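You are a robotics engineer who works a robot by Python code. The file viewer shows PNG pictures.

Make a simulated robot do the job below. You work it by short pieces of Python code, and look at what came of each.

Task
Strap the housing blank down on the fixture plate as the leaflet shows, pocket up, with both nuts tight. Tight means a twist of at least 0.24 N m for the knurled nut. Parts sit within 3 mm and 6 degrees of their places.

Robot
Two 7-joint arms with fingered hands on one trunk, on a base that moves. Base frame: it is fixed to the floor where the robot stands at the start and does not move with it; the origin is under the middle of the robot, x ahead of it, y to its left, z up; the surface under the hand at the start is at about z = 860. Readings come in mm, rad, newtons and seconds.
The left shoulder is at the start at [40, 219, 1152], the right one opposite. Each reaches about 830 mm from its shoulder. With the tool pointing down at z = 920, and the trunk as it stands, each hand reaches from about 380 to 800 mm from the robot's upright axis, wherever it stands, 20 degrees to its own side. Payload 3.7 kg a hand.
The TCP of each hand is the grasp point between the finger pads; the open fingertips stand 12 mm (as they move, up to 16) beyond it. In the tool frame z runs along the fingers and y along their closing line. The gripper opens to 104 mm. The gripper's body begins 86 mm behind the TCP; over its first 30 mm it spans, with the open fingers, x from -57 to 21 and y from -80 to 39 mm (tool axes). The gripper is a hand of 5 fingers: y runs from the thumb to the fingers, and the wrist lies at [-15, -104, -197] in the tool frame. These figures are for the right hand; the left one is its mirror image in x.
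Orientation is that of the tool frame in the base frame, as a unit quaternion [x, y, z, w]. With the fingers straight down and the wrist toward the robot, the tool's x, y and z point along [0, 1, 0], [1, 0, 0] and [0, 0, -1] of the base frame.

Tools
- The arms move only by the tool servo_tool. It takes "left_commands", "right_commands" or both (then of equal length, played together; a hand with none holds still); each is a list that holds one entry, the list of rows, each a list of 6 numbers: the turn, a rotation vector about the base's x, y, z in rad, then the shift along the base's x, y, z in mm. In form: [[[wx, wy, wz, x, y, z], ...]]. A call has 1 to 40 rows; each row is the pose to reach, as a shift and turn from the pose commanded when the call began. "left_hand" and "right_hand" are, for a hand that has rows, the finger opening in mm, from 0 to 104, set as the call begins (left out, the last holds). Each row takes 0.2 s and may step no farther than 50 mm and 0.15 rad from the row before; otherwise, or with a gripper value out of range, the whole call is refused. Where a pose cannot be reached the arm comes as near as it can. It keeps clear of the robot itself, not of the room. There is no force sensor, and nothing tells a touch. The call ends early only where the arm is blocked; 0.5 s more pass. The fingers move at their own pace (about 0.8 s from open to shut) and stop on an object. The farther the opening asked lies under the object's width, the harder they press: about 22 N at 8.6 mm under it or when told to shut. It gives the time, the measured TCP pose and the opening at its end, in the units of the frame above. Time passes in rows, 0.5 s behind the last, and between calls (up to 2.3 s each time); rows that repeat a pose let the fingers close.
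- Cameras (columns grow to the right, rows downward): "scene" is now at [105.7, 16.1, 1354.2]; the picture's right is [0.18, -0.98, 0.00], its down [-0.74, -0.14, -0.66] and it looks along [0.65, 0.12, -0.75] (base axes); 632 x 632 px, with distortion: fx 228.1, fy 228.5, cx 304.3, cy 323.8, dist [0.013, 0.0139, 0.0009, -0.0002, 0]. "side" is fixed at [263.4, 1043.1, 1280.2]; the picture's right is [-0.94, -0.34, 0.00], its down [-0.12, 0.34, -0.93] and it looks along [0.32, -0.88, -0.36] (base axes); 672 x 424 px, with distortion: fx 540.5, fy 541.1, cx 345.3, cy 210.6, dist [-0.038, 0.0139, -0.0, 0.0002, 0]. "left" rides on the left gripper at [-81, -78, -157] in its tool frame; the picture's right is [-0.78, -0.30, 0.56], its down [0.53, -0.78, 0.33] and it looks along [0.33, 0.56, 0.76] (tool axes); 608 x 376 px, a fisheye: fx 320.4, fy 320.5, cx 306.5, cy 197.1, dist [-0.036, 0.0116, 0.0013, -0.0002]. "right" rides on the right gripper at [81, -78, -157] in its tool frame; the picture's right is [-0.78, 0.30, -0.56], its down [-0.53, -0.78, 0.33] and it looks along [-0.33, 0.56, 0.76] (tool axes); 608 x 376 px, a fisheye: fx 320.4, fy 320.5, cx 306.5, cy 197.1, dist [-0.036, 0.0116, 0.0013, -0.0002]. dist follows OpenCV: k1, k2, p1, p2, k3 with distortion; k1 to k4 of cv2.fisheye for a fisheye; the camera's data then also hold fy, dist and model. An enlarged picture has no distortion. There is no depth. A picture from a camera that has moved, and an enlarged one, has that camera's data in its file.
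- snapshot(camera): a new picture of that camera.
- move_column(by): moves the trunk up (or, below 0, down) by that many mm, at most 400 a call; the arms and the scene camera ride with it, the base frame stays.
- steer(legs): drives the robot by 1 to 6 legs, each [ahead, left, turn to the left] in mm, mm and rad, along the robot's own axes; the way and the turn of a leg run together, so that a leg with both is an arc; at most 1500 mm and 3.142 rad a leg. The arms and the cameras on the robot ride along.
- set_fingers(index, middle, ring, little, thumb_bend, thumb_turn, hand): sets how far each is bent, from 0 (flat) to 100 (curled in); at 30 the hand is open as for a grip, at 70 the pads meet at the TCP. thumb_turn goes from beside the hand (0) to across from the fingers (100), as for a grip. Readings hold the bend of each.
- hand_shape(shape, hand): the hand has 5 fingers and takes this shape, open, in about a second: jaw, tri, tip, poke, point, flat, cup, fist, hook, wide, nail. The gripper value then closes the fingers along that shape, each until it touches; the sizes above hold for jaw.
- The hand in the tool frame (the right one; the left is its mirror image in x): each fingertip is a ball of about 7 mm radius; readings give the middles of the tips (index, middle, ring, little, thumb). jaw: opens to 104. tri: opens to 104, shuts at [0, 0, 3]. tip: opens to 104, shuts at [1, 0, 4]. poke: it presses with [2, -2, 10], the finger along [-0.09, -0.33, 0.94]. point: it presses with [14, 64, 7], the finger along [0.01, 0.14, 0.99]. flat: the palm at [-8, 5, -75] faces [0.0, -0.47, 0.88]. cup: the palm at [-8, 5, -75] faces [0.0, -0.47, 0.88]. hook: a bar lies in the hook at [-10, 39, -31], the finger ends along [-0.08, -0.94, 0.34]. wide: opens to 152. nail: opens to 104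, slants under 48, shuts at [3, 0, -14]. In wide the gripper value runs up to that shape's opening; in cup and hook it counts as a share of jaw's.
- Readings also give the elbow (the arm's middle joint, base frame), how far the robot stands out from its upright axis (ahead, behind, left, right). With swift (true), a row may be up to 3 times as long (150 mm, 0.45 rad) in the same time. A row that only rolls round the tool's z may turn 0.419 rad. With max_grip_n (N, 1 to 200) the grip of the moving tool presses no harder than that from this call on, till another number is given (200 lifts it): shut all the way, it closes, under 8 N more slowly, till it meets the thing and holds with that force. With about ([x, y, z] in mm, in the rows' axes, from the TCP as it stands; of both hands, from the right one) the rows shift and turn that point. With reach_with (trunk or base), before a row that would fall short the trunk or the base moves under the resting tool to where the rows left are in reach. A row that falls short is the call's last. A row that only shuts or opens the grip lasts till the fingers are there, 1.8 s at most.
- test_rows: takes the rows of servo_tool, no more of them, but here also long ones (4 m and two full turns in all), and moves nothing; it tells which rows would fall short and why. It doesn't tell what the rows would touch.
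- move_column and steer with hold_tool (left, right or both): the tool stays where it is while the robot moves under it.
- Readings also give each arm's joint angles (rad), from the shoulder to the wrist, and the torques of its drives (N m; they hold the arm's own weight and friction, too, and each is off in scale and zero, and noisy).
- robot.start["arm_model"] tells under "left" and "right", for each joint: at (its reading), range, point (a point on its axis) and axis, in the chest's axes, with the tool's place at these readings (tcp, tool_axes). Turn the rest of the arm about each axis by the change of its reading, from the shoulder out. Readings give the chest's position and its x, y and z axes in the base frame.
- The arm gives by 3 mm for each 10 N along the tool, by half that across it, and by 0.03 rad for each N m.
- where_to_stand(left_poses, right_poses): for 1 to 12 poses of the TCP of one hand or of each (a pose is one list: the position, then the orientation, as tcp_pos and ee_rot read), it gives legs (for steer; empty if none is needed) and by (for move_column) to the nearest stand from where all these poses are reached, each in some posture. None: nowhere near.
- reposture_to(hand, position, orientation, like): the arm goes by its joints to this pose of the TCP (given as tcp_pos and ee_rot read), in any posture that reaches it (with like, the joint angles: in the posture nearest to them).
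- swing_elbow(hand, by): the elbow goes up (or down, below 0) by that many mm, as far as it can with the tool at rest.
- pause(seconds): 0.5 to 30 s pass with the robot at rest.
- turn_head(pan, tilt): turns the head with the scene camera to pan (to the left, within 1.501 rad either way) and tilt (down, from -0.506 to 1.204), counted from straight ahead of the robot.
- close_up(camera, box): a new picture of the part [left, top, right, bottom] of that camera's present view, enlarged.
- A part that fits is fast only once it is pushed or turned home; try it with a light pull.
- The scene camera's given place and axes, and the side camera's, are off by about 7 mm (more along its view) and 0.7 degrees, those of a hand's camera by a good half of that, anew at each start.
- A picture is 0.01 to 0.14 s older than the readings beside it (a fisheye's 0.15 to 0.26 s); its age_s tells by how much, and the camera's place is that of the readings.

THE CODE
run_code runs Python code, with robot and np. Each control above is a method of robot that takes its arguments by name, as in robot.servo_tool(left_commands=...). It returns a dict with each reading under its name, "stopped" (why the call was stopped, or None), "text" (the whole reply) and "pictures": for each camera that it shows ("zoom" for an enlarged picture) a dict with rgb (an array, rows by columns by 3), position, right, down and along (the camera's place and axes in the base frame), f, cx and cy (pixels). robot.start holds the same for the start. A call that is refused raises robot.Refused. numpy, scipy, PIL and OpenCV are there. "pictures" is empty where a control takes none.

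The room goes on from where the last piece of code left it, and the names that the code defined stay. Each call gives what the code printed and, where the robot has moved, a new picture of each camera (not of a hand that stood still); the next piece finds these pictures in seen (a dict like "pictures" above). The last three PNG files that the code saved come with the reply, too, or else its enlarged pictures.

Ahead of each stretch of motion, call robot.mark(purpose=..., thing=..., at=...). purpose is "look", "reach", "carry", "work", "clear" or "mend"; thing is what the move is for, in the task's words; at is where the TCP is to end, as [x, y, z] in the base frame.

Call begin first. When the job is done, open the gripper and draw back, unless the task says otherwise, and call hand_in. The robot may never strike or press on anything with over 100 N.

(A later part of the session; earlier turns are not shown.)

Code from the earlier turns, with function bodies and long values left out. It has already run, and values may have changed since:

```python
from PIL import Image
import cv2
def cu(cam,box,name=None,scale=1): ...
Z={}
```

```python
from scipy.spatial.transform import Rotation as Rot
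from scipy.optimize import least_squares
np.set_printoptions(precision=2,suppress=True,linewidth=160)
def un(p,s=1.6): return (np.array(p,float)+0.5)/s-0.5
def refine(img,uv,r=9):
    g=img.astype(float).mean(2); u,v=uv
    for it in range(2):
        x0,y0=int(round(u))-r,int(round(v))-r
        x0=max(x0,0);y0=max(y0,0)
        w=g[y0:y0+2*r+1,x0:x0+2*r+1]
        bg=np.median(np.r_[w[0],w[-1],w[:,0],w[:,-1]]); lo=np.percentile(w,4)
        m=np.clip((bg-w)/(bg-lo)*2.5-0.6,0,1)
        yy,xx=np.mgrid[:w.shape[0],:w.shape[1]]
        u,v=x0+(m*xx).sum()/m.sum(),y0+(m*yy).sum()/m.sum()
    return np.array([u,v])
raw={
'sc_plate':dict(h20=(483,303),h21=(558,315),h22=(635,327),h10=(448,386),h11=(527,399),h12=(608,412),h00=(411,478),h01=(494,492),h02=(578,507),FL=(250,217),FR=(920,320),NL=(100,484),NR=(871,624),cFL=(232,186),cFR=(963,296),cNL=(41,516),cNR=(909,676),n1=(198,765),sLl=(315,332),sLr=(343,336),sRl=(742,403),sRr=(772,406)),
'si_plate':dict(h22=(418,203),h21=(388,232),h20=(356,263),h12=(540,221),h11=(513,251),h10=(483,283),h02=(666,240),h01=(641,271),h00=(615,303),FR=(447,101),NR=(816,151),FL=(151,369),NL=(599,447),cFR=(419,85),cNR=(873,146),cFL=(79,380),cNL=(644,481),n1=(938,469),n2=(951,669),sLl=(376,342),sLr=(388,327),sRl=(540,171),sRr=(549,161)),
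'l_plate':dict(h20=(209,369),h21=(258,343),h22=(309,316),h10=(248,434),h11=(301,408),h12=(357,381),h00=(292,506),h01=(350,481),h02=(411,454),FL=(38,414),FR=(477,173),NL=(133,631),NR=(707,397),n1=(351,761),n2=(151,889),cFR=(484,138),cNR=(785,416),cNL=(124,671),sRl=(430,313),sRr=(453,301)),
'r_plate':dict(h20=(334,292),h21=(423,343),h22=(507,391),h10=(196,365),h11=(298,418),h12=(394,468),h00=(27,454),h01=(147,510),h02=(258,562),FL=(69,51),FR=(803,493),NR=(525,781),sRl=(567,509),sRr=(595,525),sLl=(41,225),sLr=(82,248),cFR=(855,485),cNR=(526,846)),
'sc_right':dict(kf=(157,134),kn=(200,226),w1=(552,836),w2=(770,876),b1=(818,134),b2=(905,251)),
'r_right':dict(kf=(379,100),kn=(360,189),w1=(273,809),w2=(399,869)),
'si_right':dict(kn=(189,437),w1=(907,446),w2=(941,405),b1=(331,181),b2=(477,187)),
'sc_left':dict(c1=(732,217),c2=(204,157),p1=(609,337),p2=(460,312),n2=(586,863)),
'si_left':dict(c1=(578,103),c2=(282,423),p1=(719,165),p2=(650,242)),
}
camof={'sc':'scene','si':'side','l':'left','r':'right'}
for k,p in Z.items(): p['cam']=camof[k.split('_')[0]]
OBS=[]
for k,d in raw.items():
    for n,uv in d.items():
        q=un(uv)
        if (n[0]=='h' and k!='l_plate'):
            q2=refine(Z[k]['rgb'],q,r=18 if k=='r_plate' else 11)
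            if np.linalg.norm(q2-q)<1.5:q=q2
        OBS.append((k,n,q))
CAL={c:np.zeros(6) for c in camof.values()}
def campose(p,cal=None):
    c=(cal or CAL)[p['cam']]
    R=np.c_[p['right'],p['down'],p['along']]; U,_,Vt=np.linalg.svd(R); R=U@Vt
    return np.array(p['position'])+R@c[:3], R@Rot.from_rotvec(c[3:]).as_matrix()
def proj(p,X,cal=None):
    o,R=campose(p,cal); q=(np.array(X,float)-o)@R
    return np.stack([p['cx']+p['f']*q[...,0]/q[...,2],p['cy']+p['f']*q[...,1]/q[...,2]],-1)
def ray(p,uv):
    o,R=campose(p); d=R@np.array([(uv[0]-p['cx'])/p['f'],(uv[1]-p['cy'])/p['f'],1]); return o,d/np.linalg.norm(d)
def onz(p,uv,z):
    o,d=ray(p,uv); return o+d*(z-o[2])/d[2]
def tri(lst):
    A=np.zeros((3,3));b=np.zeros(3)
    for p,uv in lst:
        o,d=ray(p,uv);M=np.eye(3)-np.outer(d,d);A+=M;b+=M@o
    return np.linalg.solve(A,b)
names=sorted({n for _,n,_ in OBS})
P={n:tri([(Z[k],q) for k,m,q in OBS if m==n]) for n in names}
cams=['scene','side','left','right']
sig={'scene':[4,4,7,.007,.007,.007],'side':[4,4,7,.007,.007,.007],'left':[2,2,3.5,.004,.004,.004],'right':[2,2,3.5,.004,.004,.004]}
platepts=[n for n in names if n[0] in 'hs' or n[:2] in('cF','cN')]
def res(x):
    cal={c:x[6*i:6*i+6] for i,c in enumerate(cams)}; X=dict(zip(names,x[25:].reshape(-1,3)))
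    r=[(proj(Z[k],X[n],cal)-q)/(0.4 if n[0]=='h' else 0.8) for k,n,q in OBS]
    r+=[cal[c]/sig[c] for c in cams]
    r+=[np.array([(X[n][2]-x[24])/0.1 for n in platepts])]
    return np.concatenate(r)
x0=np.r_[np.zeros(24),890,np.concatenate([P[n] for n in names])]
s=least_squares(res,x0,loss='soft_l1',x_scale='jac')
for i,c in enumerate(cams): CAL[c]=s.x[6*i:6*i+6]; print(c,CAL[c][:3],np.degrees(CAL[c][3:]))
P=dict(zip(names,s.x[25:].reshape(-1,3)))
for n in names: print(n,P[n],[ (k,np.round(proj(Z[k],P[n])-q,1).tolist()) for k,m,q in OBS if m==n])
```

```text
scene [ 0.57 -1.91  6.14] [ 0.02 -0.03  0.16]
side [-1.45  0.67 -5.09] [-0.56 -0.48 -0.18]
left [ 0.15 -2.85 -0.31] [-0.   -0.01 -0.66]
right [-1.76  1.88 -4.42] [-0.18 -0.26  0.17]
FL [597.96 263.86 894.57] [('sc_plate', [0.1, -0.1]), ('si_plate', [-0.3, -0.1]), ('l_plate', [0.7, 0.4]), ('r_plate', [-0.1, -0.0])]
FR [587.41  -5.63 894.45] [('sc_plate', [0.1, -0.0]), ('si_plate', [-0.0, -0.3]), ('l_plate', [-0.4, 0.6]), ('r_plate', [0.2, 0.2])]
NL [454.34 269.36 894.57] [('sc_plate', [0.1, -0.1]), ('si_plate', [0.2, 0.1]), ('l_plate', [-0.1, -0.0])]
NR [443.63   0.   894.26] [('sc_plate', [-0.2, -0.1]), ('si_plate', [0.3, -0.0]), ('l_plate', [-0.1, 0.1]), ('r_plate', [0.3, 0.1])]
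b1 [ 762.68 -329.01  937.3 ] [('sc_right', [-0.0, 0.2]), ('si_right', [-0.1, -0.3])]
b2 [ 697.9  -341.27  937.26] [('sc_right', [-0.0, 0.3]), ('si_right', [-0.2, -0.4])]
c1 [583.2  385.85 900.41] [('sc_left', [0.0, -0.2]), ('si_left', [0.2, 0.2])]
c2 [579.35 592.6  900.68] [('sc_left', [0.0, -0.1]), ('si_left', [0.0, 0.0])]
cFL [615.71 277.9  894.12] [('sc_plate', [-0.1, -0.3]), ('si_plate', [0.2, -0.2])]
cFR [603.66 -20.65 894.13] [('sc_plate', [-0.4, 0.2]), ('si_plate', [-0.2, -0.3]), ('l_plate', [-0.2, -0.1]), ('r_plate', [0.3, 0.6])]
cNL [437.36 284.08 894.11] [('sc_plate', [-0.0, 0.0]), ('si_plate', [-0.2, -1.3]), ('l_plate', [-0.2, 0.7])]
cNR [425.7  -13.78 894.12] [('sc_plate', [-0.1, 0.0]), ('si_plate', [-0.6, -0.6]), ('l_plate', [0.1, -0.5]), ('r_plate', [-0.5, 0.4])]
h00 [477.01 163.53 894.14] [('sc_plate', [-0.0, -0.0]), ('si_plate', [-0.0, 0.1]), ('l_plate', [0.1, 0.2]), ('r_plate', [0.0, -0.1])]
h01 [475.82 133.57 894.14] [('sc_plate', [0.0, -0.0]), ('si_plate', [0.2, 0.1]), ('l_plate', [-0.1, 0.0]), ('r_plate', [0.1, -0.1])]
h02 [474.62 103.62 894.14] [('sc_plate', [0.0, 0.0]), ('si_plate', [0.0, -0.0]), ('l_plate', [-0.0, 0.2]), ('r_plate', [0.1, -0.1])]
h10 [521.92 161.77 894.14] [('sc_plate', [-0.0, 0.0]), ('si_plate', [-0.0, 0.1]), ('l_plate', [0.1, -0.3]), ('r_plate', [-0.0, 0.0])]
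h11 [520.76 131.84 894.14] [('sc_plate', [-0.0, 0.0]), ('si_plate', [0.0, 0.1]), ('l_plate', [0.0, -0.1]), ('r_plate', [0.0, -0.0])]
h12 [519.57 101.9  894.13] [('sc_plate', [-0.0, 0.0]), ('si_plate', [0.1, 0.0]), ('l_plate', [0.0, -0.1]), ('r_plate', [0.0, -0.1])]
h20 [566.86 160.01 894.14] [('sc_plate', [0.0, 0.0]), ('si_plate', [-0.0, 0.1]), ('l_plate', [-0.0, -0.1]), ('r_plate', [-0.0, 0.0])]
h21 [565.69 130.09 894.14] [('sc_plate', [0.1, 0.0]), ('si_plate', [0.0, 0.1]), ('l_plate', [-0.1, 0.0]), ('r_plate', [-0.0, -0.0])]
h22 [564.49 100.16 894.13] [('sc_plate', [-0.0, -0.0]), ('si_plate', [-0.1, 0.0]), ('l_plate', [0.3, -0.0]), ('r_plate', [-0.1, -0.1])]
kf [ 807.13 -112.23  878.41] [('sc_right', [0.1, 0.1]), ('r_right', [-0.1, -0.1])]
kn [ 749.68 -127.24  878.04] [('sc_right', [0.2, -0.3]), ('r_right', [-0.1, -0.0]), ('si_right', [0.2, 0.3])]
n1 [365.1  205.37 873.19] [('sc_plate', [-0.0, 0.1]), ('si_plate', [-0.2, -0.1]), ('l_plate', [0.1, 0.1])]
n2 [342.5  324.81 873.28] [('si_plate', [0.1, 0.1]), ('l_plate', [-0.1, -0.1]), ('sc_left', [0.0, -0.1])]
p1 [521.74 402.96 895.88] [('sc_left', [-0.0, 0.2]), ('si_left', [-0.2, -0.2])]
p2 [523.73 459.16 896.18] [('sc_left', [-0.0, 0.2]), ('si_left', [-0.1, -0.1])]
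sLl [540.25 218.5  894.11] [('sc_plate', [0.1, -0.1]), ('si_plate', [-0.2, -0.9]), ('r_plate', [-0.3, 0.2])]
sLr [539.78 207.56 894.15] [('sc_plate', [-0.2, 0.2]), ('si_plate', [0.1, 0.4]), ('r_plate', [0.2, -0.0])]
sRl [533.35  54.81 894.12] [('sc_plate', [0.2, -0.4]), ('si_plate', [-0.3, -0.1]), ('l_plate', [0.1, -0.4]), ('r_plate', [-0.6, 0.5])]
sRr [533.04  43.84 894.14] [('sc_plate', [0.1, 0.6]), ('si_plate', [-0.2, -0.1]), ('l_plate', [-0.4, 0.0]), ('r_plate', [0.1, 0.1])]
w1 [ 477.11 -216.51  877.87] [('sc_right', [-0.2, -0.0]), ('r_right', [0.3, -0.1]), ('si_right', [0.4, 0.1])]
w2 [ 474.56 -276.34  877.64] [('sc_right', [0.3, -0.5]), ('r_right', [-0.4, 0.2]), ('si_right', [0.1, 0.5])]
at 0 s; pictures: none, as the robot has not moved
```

```python
from PIL import ImageDraw
def rawproj(p,X):
    o,R=campose(p); q=(np.array(X,float)-o)@R
    a,b=q[0]/q[2],q[1]/q[2]; d=p['dist']
    if 'fish' in str(p['model']):
        r=np.hypot(a,b);t=np.arctan2(np.hypot(q[0],q[1]),q[2]);td=t*(1+d[0]*t**2+d[1]*t**4+d[2]*t**6+d[3]*t**8); n=np.hypot(q[0],q[1])
        a,b=q[0]/n*td,q[1]/n*td
    else:
        r2=a*a+b*b;k=1+d[0]*r2+d[1]*r2**2+d[4]*r2**3
        a,b=a*k+2*d[2]*a*b+d[3]*(r2+2*a*a),b*k+d[2]*(r2+2*b*b)+2*d[3]*a*b
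    return np.array([p['cx']+p['f']*a,p['cy']+p['fy']*b])
def snap(cam):
    p=robot.snapshot(camera=cam)['pictures'][cam]; p['cam']=cam; return p
def look(cam,X,half=None,s=None):
    s=s or snap(cam); u=rawproj(s,X); H,W=s['rgb'].shape[:2]
    half=half or {'scene':52,'side':35,'left':45,'right':45}[cam]
    hx=half*(672/424 if cam=='side' else 1)
    b=[max(0,u[0]-hx),max(0,u[1]-half),min(W,u[0]+hx),min(H,u[1]+half)]
    p=cu(cam,np.round(b)); p['cam']=cam; return p
def crop(p,X,hw,scale,gamma=1.0,pts=None,lines=None,hh=None,grid=True):
    c=proj(p,X) if len(X)==3 else np.array(X); hh=hh or hw
    x0,y0=int(round(c[0]-hw)),int(round(c[1]-hh))
    a=(255*(p['rgb']/255.)**gamma).astype(np.uint8)
    im=Image.fromarray(a).crop((x0,y0,x0+2*hw,y0+2*hh)).resize((int(2*hw*scale),int(2*hh*scale)),Image.BICUBIC)
    d=ImageDraw.Draw(im); T=lambda u:((u[0]-x0+.5)*scale-.5,(u[1]-y0+.5)*scale-.5)
    if grid:
        st=10 if scale>=4 else 20 if scale>=2 else 50
        for x in range((x0//st+1)*st,x0+2*hw,st):
            X_=T((x,0))[0]; d.line([X_,0,X_,6],fill=(255,255,0)); d.text((X_-8,7),str(x),fill=(255,255,0))
        for y in range((y0//st+1)*st,y0+2*hh,st):
            Y_=T((0,y))[1]; d.line([0,Y_,6,Y_],fill=(255,255,0)); d.text((8,Y_-5),str(y),fill=(255,255,0))
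    for L in lines or []:
        d.line([T(u) for u in proj(p,np.array(L))],fill=(0,255,255),width=1)
    for Q in pts if pts is not None else []:
        x,y=T(proj(p,Q)); d.line([x-4,y,x+4,y],fill=(255,0,255)); d.line([x,y-4,x,y+4],fill=(255,0,255))
    p['last']=(x0,y0,scale)
    return im
def px(p,uv,last=None):
    x0,y0,s=last or p['last']; return np.array([(uv[0]+.5)/s-.5+x0,(uv[1]+.5)/s-.5+y0])
def row(ims,name):
    W=sum(i.width for i in ims);H=max(i.height for i in ims);o=Image.new('RGB',(W,H));x=0
    for i in ims:o.paste(i,(x,0));x+=i.width
    o.save(name)
PC=P['h11'].copy(); e=P['h21']+P['h20']+P['h22']-P['h01']-P['h00']-P['h02']; e2=P['h00']+P['h10']+P['h20']-P['h02']-P['h12']-P['h22']
PY=(np.arctan2(e[1],e[0])*1.5+np.arctan2(-e2[0],e2[1]))/2.5; print(np.degrees(PY))
def Rz(a): return Rot.from_rotvec([0,0,a]).as_matrix()
def pl(x,y,z=0): return PC+Rz(PY)@np.array([x,y,z],float)
def topl(X): return Rz(PY).T@(np.array(X)-PC)
for n in ['cFL','cFR','cNL','cNR','sLl','sLr','sRl','sRr']: print(n,topl(P[n]))
A=look('scene',[730,-335,890]); B=look('side',[730,-335,890]); C=look('right',[730,-335,862],half=40)
crop(A,[730,-335,890],130,4,0.55).save('a.png'); crop(B,[730,-335,895],150,3.5,0.55,hh=120).save('b.png'); crop(C,[730,-335,862],200,2.5,0.55).save('c.png')
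```

```text
-2.2399887661429547
cFL [ 89.17 149.66  -0.02]
cFR [  88.8  -149.13   -0.01]
cNL [-89.29 148.86  -0.03]
cNR [ -89.29 -149.22   -0.03]
sLl [16.09 87.35 -0.03]
sLr [16.05 76.4   0.01]
sRl [ 15.59 -76.47  -0.02]
sRr [ 15.71 -87.45  -0.  ]
at 0 s; pictures: a.png, b.png, c.png
```

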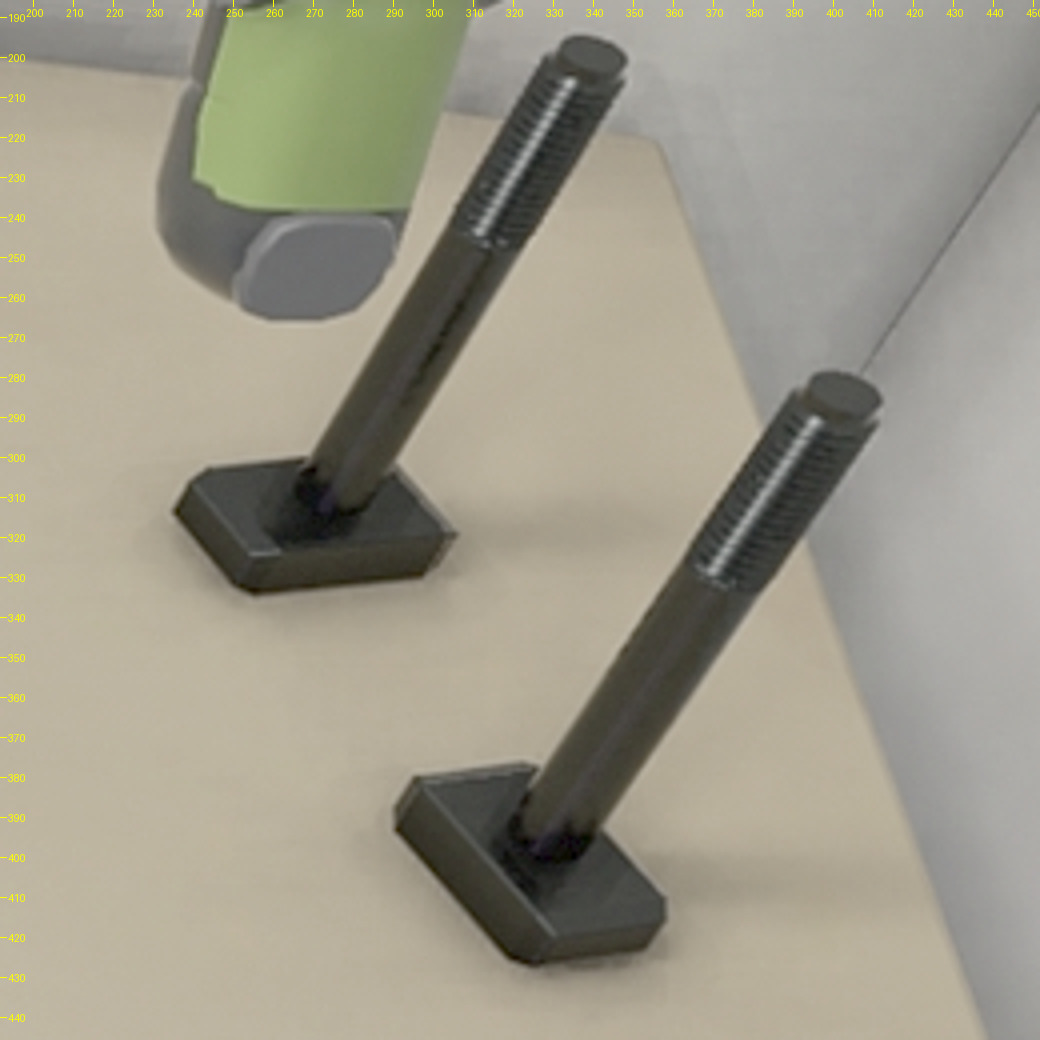

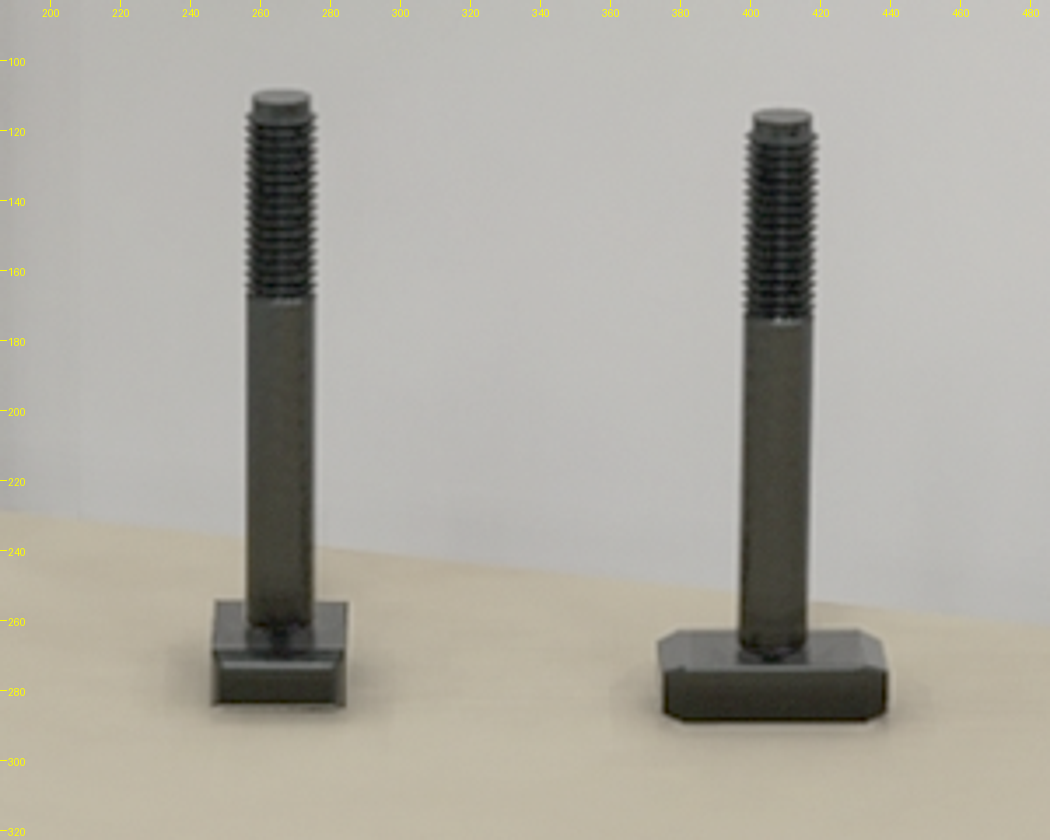

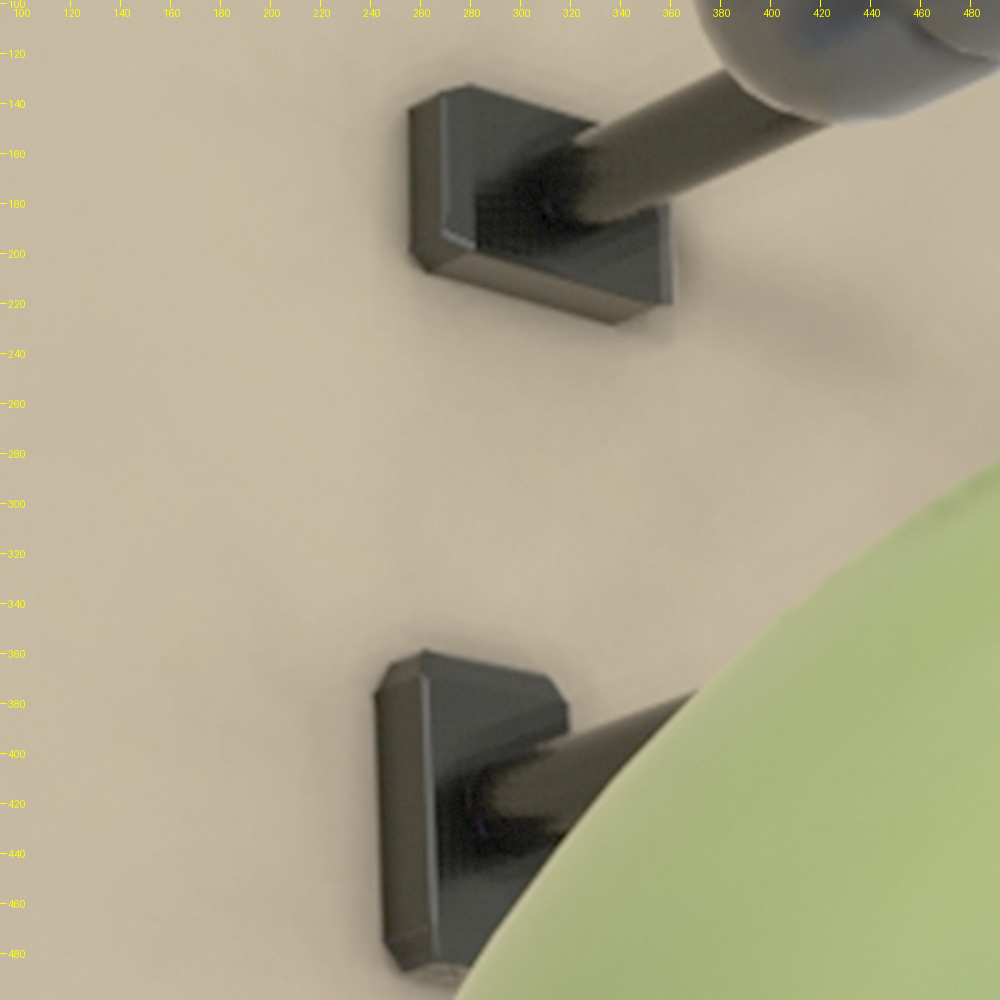

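```python
print('tops',tri([(A,px(A,(592,58))),(B,px(B,(281,97)))]),tri([(A,px(A,(843,395))),(B,px(B,(782,116)))]))
print('plate bottom NL',tri([(Z['sc_plate'],un((66,578))),(Z['si_plate'],un((640,588)))]))
# bolt 1 long bottom edge
zt=858.2
for nm,p,pts,z in [('b1 sc bottom',A,[(257,595),(423,577)],zt),('b1 r bottom',C,[(430,273),(615,325)],zt),('b1 r top',C,[(470,84),(595,123),(476,250),(655,305)],zt+7),
   ('b2 sc bot',A,[(395,828),(513,958)],zt),('b2 r bot',C,[(374,693),(384,942)],zt),('b2 si bot',B,[(683,721),(869,721)],zt),('b2 si top',B,[(678,631),(861,631),(683,670),(868,670)],zt+7),('b1 si',B,[(212,706),(347,706)],zt),('b1 si top',B,[(214,601),(348,602),(212,651),(347,651)],zt+7)]:
    Q=[onz(p,px(p,u),z) for u in pts]; d=Q[1]-Q[0]
    print(nm,np.array(Q)[:,:2].round(1).tolist(),np.linalg.norm(d).round(1),np.degrees(np.arctan2(d[1],d[0])).round(1))
A2=look('scene',pl(-90,-82,-15)); A3=look('scene',pl(-90,82,-15)); B2=look('side',pl(-90,82,-15))
row([crop(A2,pl(-90,-82,-12),60,6,0.8),crop(A3,pl(-90,82,-12),60,6,0.8)],'a.png'); crop(B2,pl(-90,82,-12),80,6,0.7).save('b.png')
```

```text
tops [ 762.52 -329.31  937.02] [ 697.77 -341.4   937.17]
plate bottom NL [436.98 284.09 859.11]
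b1 sc bottom [[750.8, -321.3], [758.6, -343.8]] 23.9 -70.9
b1 r bottom [[750.7, -322.1], [758.6, -344.6]] 23.9 -70.9
b1 r top [[767.7, -316.0], [772.8, -331.3], [751.1, -322.2], [758.2, -344.0]] 16.1 -71.3
b2 sc bot [[706.3, -329.1], [684.0, -338.3]] 24.2 -157.8
b2 r bot [[705.9, -329.6], [683.4, -338.3]] 24.1 -158.8
b2 si bot [[706.2, -329.7], [683.3, -338.2]] 24.5 -159.7
b2 si top [[712.7, -347.0], [689.9, -355.5], [706.3, -329.5], [683.5, -337.9]] 24.3 -159.7
b1 si [[766.8, -314.8], [750.1, -321.0]] 17.9 -159.7
b1 si top [[775.6, -339.4], [758.6, -345.1], [767.5, -316.5], [750.7, -322.7]] 18.0 -161.3
at 0 s; pictures: a.png, b.png
```

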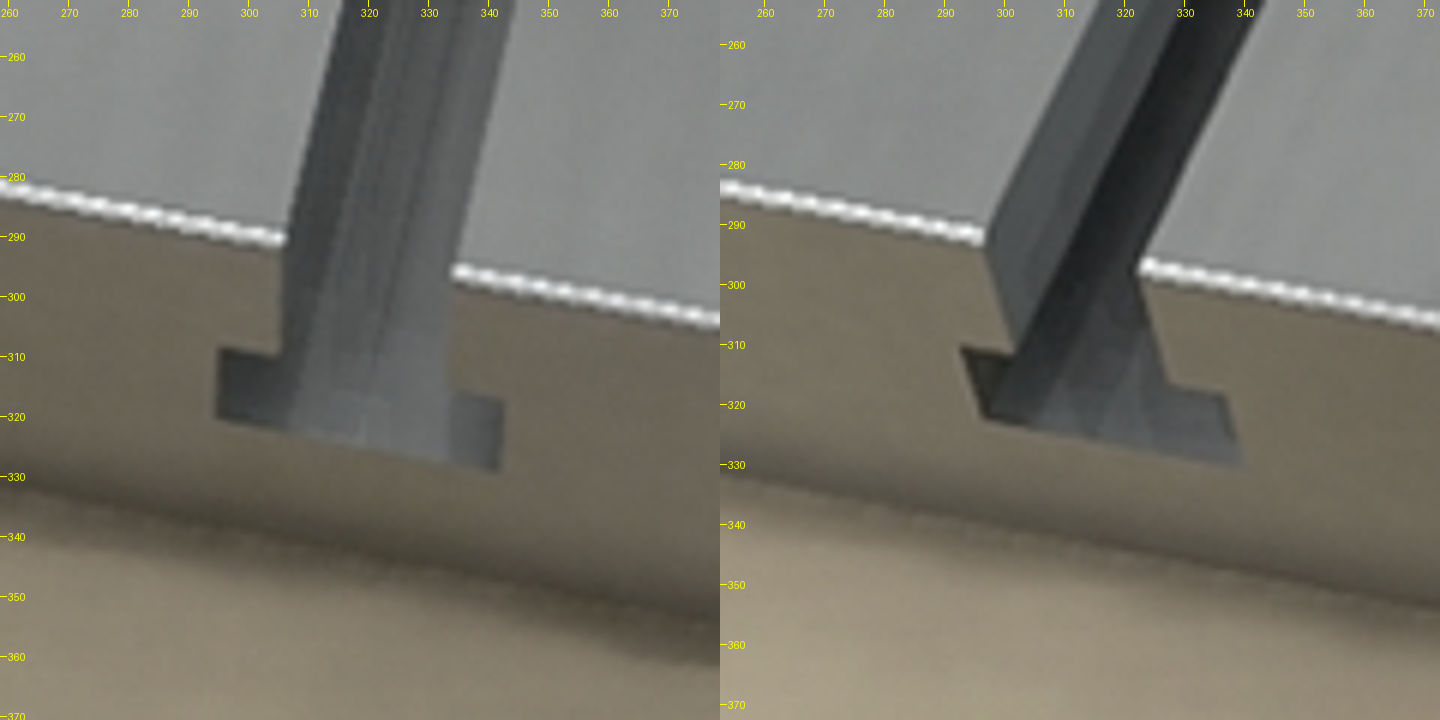

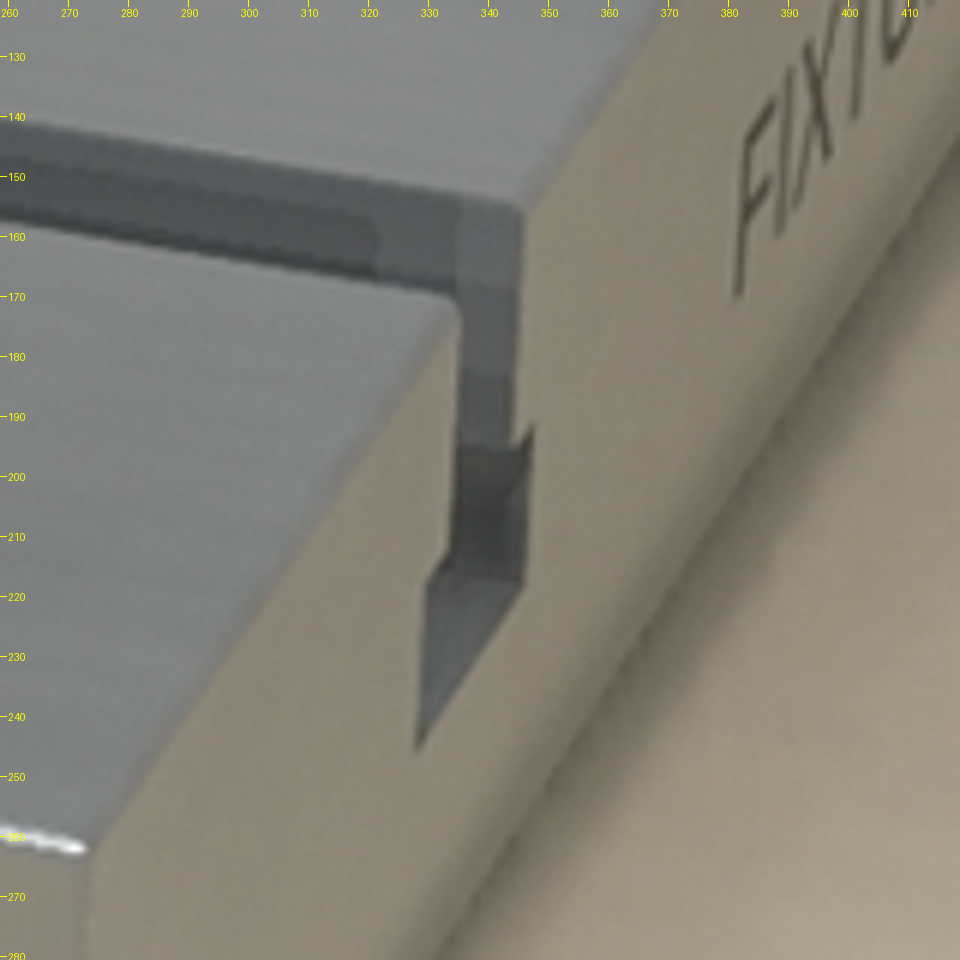

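```python
def onplane(p,uv,X0,n):
    o,d=ray(p,uv); return o+d*((np.array(X0)-o)@n)/(d@n)
ex=Rz(PY)[:,0]; ey=Rz(PY)[:,1]
for nm,p,pts in [('R',A2,[(219,348),(216,417),(280,356),(451,393),(503,400),(500,472)]),('L',A3,[(960-720,346),(983-720,417),(1014-720,355),(1168-720,386),(1226-720,395),(1242-720,467)]),('Ls',B2,[(534,423),(525,585),(511,446),(450,550),(427,583),(415,752)])]:
    print(nm,[topl(onplane(p,px(p,u),pl(-90,0),ex))[1:].round(1).tolist() for u in pts])
Bp=look('side',[522,430,880]); Bn=look('side',[355,265,868]); Bw=look('side',[476,-246,870])
crop(Bp,[522,430,880],130,4,0.8).save('a.png'); crop(Bn,[355,265,868],160,3,0.8).save('b.png'); crop(Bw,[476,-246,870],80,6,0.8).save('c.png')
```

```text
R [[-72.3, -13.4], [-72.2, -21.8], [-76.5, -13.0], [-88.3, -13.6], [-91.8, -13.3], [-92.0, -22.0]]
L [[91.6, -13.1], [91.5, -21.5], [87.5, -13.0], [76.0, -13.3], [71.7, -13.1], [72.0, -21.6]]
Ls [[72.1, -13.3], [72.0, -22.0], [76.4, -12.7], [87.2, -13.4], [91.2, -13.3], [91.7, -21.9]]
at 0 s; pictures: a.png, b.png, c.png
```

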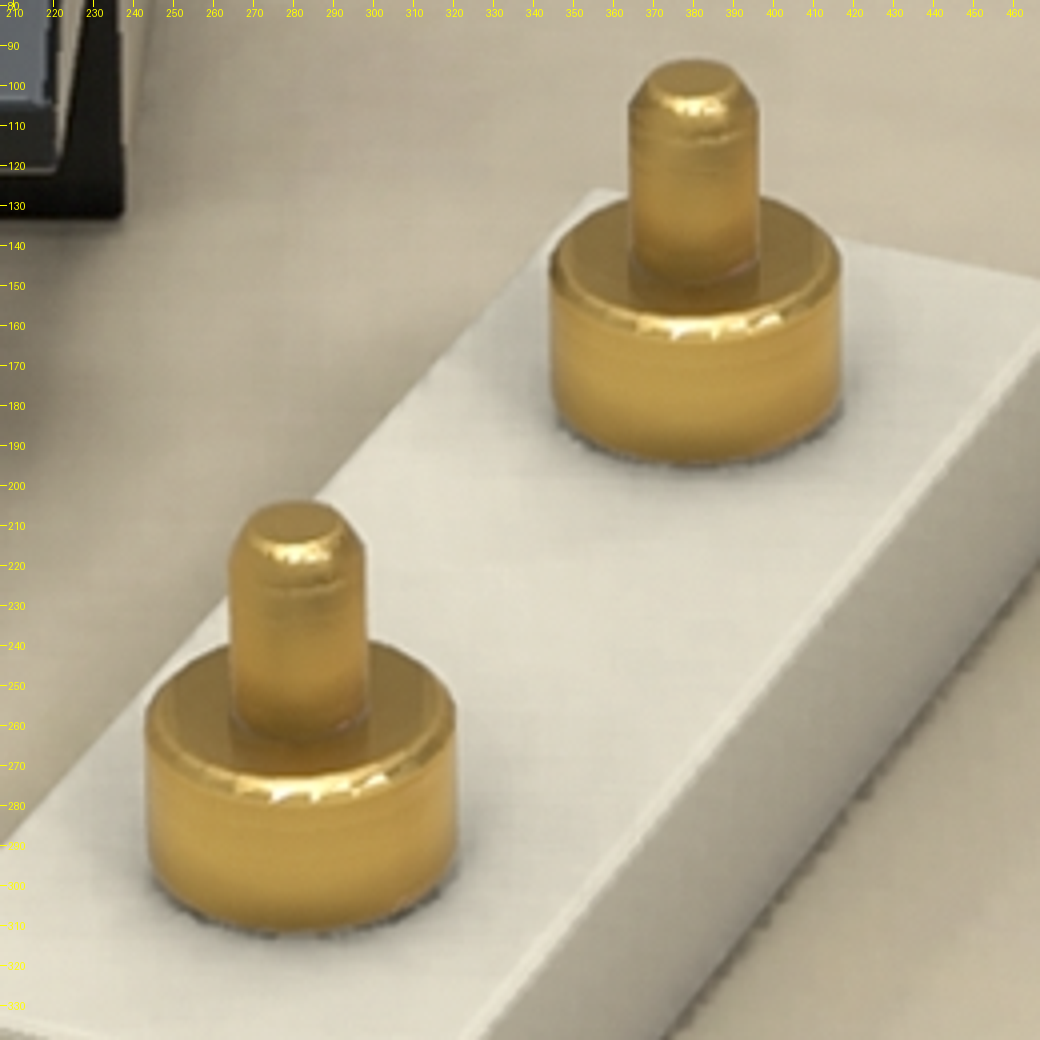

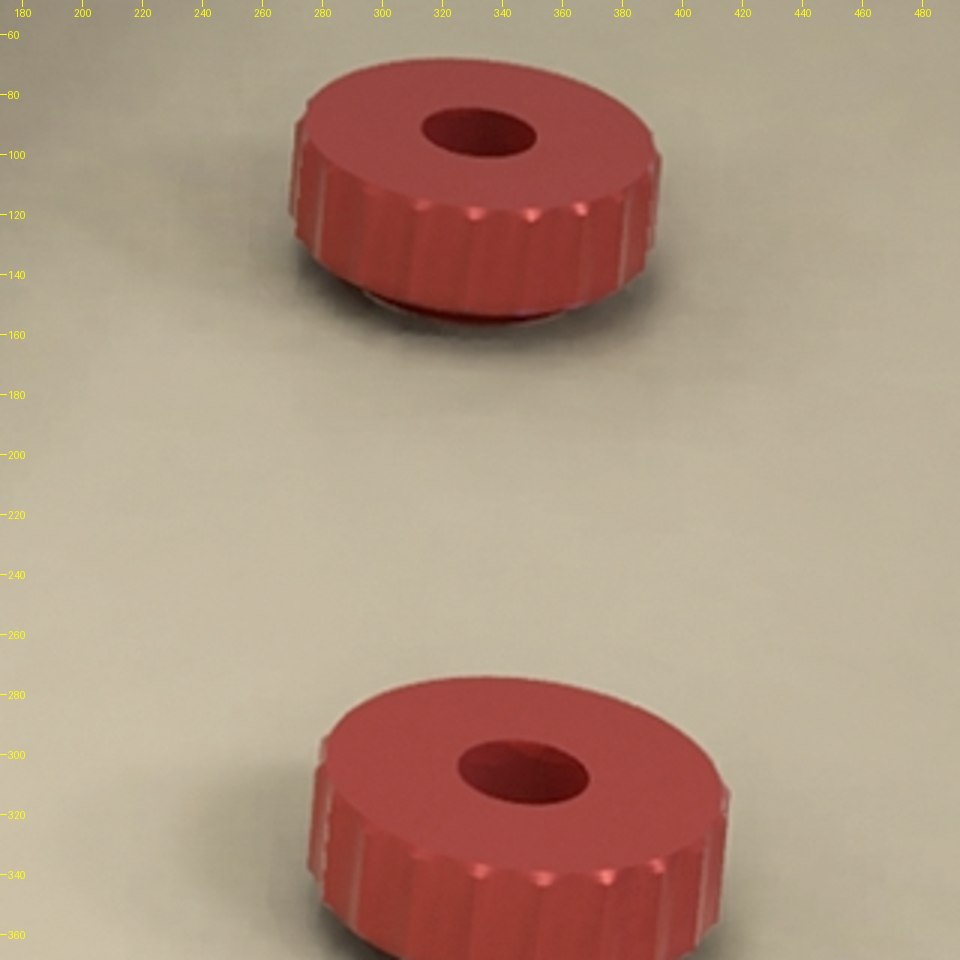

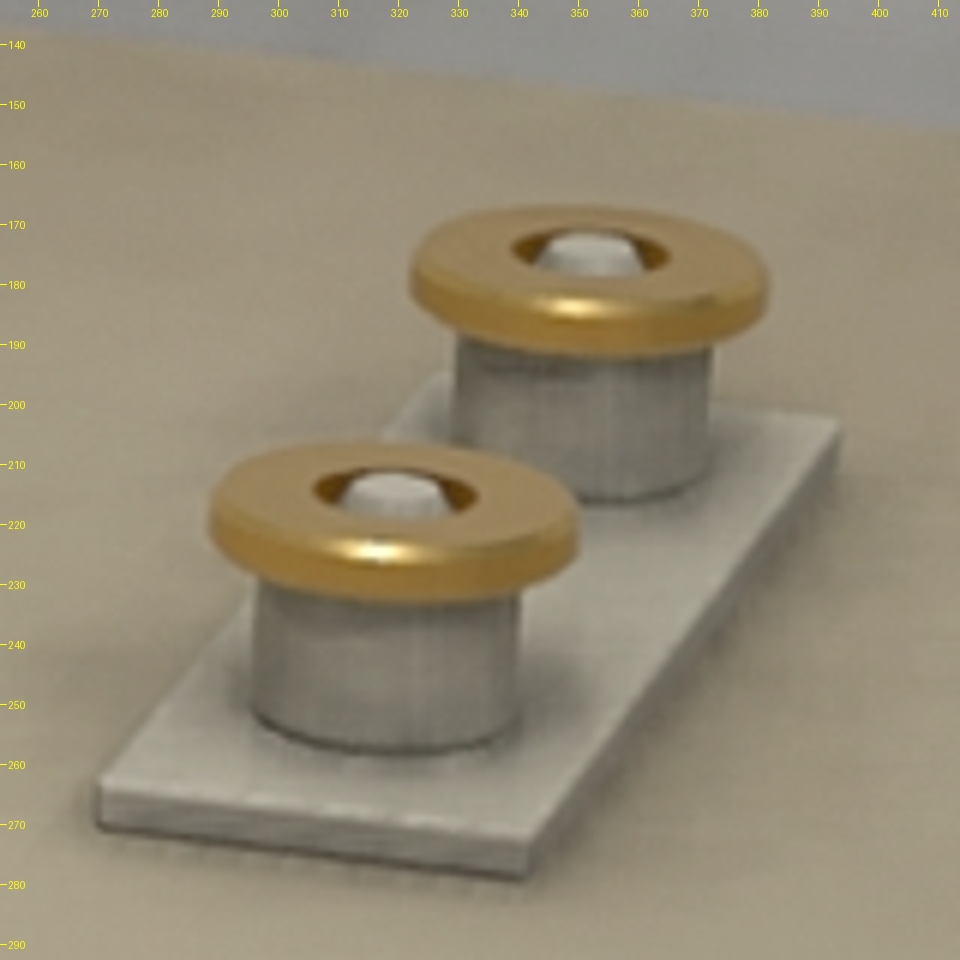

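```python
def onaxis(p,uv,xy,r=0):
    # point on a vertical plane facing camera through xy (moved r toward the camera)
    o,_=campose(p); n=np.array([o[0]-xy[0],o[1]-xy[1],0]); n/=np.linalg.norm(n)
    X0=np.array([xy[0],xy[1],0])+n*r
    X=onplane(p,uv,X0,n); return np.array([(X-X0)@np.cross([0,0,1],n),X[2]])
for nm,p,xy,pts in [('pin2',Bp,P['p2'],[((145,770),0),((458,770),0),((229,640),0),((367,640),0),((297,521),0),((300,775),8),((300,797),9),((300,932),9)]),
  ('nut1',Bn,P['n1'],[((292,165),0),((659,200),0),((421,130),0),((537,135),0),((479,132),0),((475,208),16),((470,315),16),((470,324),11)]),
  ('w1',Bw,P['w1'],[((208,515),0),((581,530),0),((312,489),0),((479,495),0),((395,492),0),((393,603),12.5),((254,660),0),((521,660),0),((390,755),9)]),
  ('b2',B,P['b2'],[((745,400),0),((811,400),0),((752,125),0),((811,125),0),((744,200),0),((817,200),0),((778,322),4.5),((778,140),4.5),((782,116),0)])]:
    print(nm,[onaxis(p,px(p,u),xy,r).round(1).tolist() for u,r in pts])
Ak=look('scene',[778,-120,870]); Ck=look('right',[778,-120,870],half=50); Bk=look('side',[760,-120,870])
row([crop(Ak,[778,-120,870],100,4,0.9),crop(Ck,[778,-120,870],260,1.54,0.9)],'a.png')
Ac1=look('scene',[588,375,885]); Ac2=look('scene',[570,600,885]); Bc1=look('side',[588,375,885]); Bc2=look('side',[570,600,885],half=42)
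row([crop(Ac1,[588,375,885],120,3.3,0.5),crop(Ac2,[570,600,885],120,3.3,0.5)],'b.png')
row([crop(Bc1,[588,375,885],160,2.5,0.5),crop(Bc2,[570,600,885],200,2,0.5)],'c.png')
```

```text
pin2 [[-9.0, 879.9], [9.0, 879.2], [-4.0, 888.3], [3.9, 888.0], [0.1, 896.0], [-0.1, 884.2], [-0.1, 883.4], [-0.3, 874.5]]
nut1 [[-17.0, 867.5], [17.1, 867.8], [-5.3, 872.6], [5.4, 873.3], [0.0, 873.0], [0.3, 872.9], [0.7, 861.8], [0.7, 858.3]]
w1 [[-12.2, 875.6], [12.7, 876.0], [-5.4, 877.9], [5.7, 878.1], [0.2, 878.0], [0.5, 874.1], [-8.5, 865.5], [9.3, 866.6], [1.0, 862.3]]
b2 [[-4.0, 899.4], [4.6, 899.5], [-3.8, 936.1], [3.9, 936.1], [-4.6, 926.1], [4.9, 926.2], [0.1, 911.1], [-0.4, 935.2], [0.1, 937.3]]
at 0 s; pictures: a.png, b.png, c.png
```

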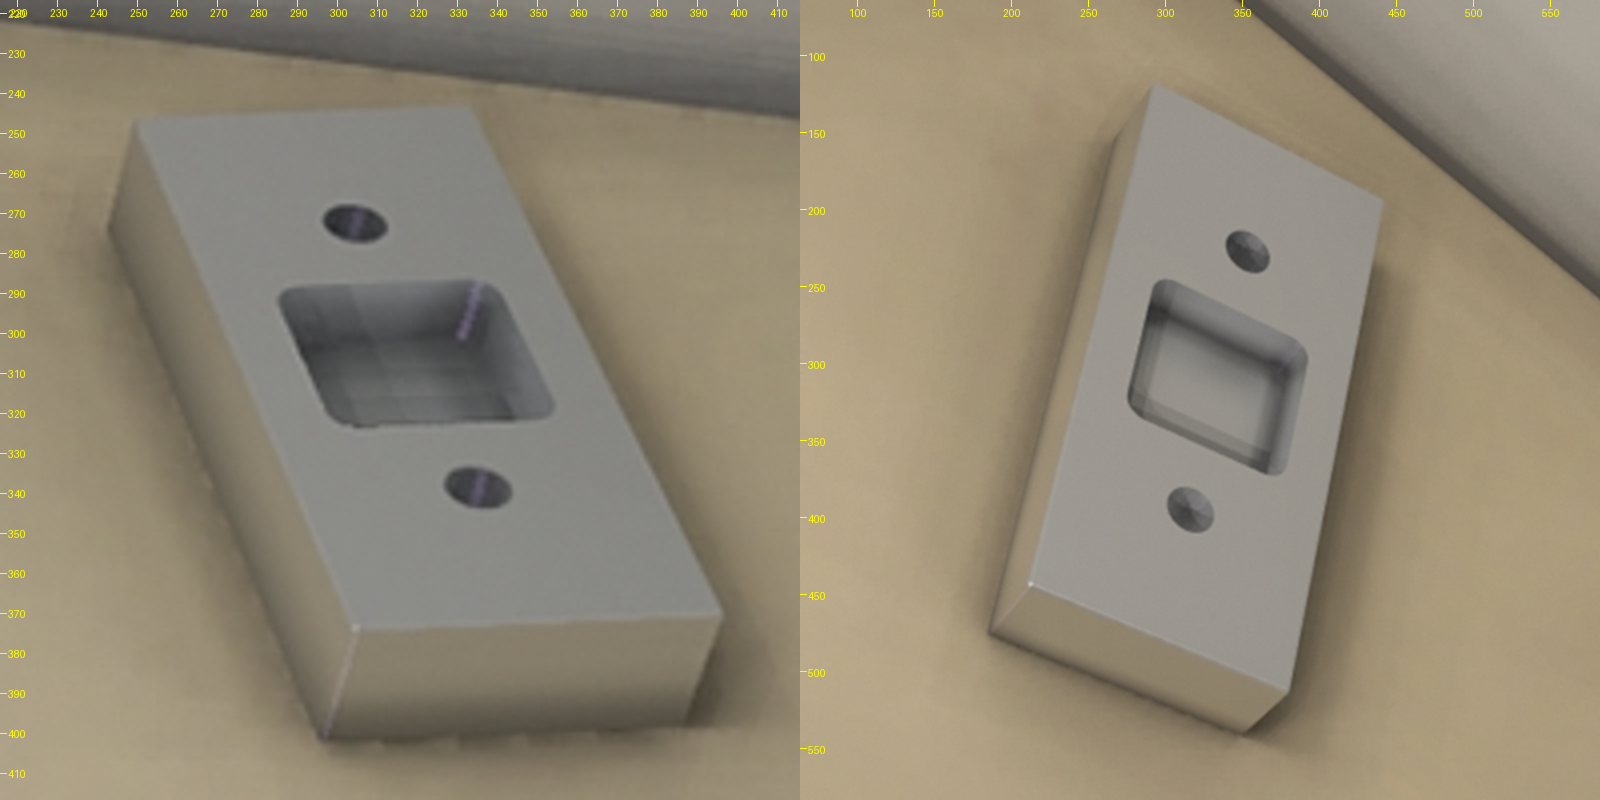

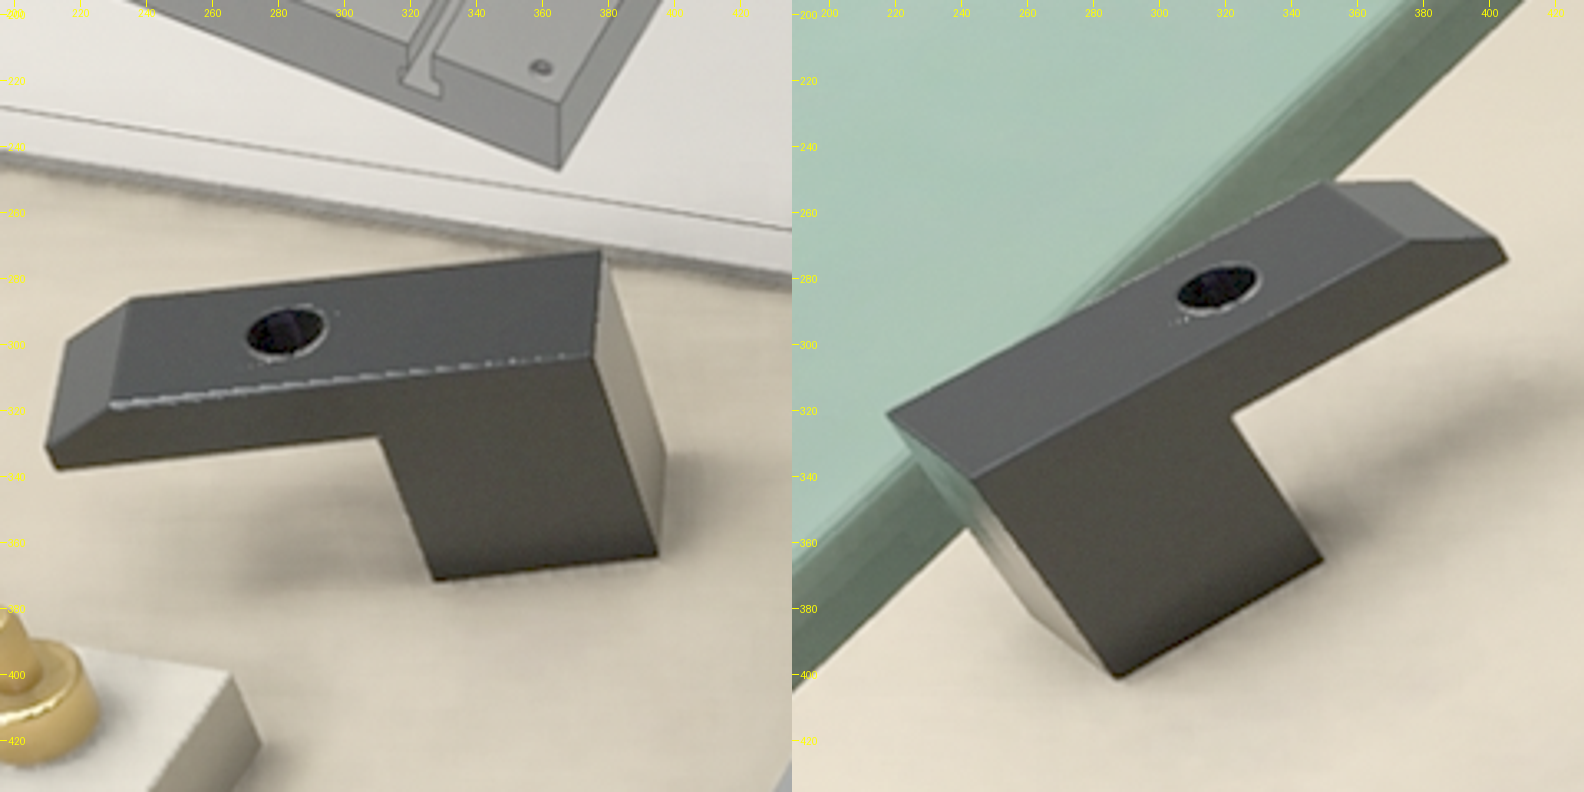

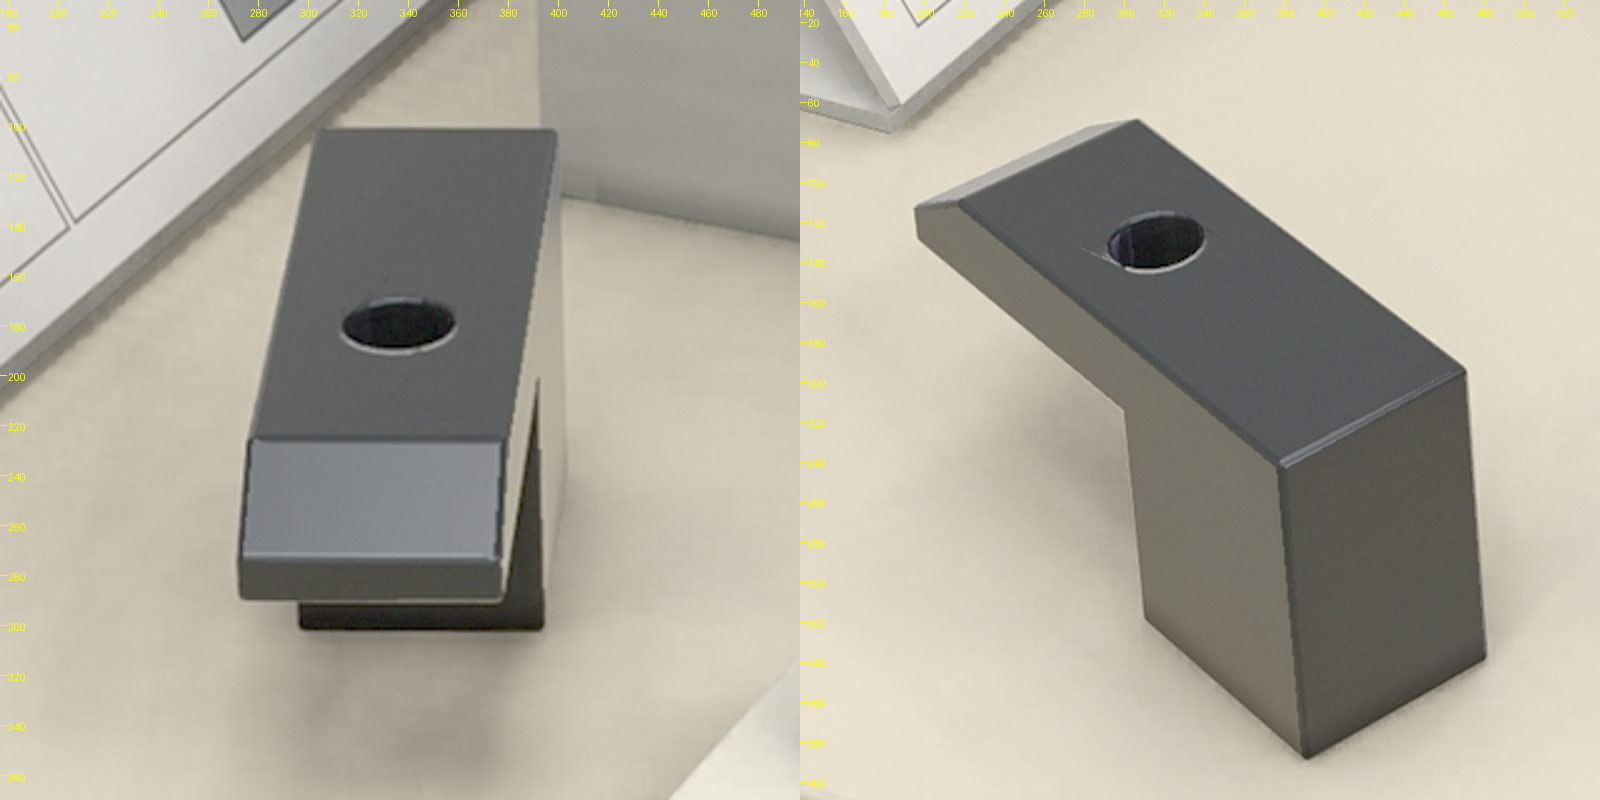

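```python
def T2(p,u,q,v): return tri([(p,px(p,u)),(q,px(q,v))])
kc=[T2(Ak,a,Ck,(b[0]-800,b[1])) for a,b in [((135,120),(1154,83)),((470,105),(1384,202)),((723,613),(1289,692)),((356,629),(1030,584)),((322,742),(988,632)),((355,223),(1247,251)),((478,487),(1190,509))]]
print(np.array(kc)); d=kc[0]+kc[1]-kc[2]-kc[3]; print('blank',np.mean(kc[:4],0),np.linalg.norm(d)/2,np.linalg.norm(kc[0]-kc[1]),np.degrees(np.arctan2(d[1],d[0])))
print('hole dia',np.linalg.norm(onz(Ak,px(Ak,(443,485)),878.2)-onz(Ak,px(Ak,(513,490)),878.2)))
c1=[T2(Ac1,a,Bc1,b) for a,b in [((602,250),(317,128)),((595,357),(557,129)),((110,405),(503,438)),((131,298),(249,437)),((57,470),(502,600)),((435,582),(544,630)),((287,331),(399,325)),((381,436),(539,377))]]
print(np.array(c1))
c2=[T2(Ac2,(a[0]-792,a[1]),Bc2,(b[0]-800,b[1])) for a,b in [((885,413),(1280,466)),((975,481),(1467,371)),((1408,241),(1139,119)),((1323,181),(960,202)),((1117,682),(1488,657)),((1218,287),(1156,242))]]
print(np.array(c2))
for c in (c1,c2):
    d=c[2]+c[3]-c[0]-c[1]; print(np.degrees(np.arctan2(d[1],d[0])),np.linalg.norm(d)/2,np.linalg.norm(c[0]-c[1]))
print('clamp hole',onaxis(Bc1,px(Bc1,(342,326)),c1[6]),onaxis(Bc1,px(Bc1,(456,323)),c1[6]))
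print('plate hole',np.linalg.norm(onz(Z['r_plate'],un((175,365)),894.1)-onz(Z['r_plate'],un((217,365)),894.1)))
S0=snap('scene'); S1=snap('side')
def undist(p,uv):
    K=np.array([[p['f'],0,p['cx']],[0,p['fy'],p['cy']],[0,0,1]]); 
    if 'fish' in str(p['model']): q=cv2.fisheye.undistortPoints(np.array([[uv]],float),K,np.array(p['dist'],float))[0,0]
    else: q=cv2.undistortPoints(np.array([[uv]],float),K,np.array(p['dist'],float))[0,0]
    return np.array([p['cx']+p['f']*q[0],p['cy']+p['f']*q[1]])
print('leaf TR',tri([(S0,undist(S0,(317,191))),(S1,undist(S1,(260,83)))]))
print('leaf BL',tri([(S0,undist(S0,(185,280))),(S1,undist(S1,(203,327)))]))
for u in [(64,362),(536,470),(459,271)]: print('table',onz(S0,undist(S0,u),858.2))
print('leaf TL',onplane(S1,undist(S1,(88,128)),tri([(S0,undist(S0,(317,191))),(S1,undist(S1,(260,83)))]),np.array([0,0,1.])))
```

```text
[[ 829.19  -82.05  876.9 ]
 [ 840.51 -130.01  877.67]
 [ 729.27 -158.32  877.17]
 [ 717.54 -110.54  876.92]
 [ 717.18 -110.42  857.8 ]
 [ 808.1  -112.61  877.7 ]
 [ 749.8  -127.31  877.8 ]]
blank [ 779.13 -120.23  877.17] 115.00390415797142 49.28467443697594 14.29744221588045
hole dia 9.266105876421129
[[610.32 347.08 899.64]
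 [586.49 338.17 899.59]
 [563.04 404.22 900.11]
 [586.53 412.63 900.01]
 [558.97 414.83 888.68]
 [574.85 370.63 858.57]
 [583.03 385.69 900.13]
 [574.83 370.5  888.41]]
[[543.83 624.11 899.9 ]
 [532.75 601.07 899.53]
 [595.22 570.82 900.05]
 [606.5  593.19 899.89]
 [532.55 601.17 858.85]
 [579.3  592.67 900.33]]
109.7434431118558 69.91132873240967 25.439546141959035
-26.056545803840212 69.64608122931689 25.57085994938342
clamp hole [ -5.59 900.09] [  5.89 899.86]
plate hole 8.55116907869321
leaf TR [ 788.25  107.49 1122.67]
leaf BL [658.67 534.41 863.22]
table [310.32 654.14 858.2 ]
table [ 271.5  -374.67  858.2 ]
table [ 885.77 -400.59  858.2 ]
leaf TL [ 815.2   520.71 1122.67]
at 0 s; pictures: none, as the robot has not moved
```

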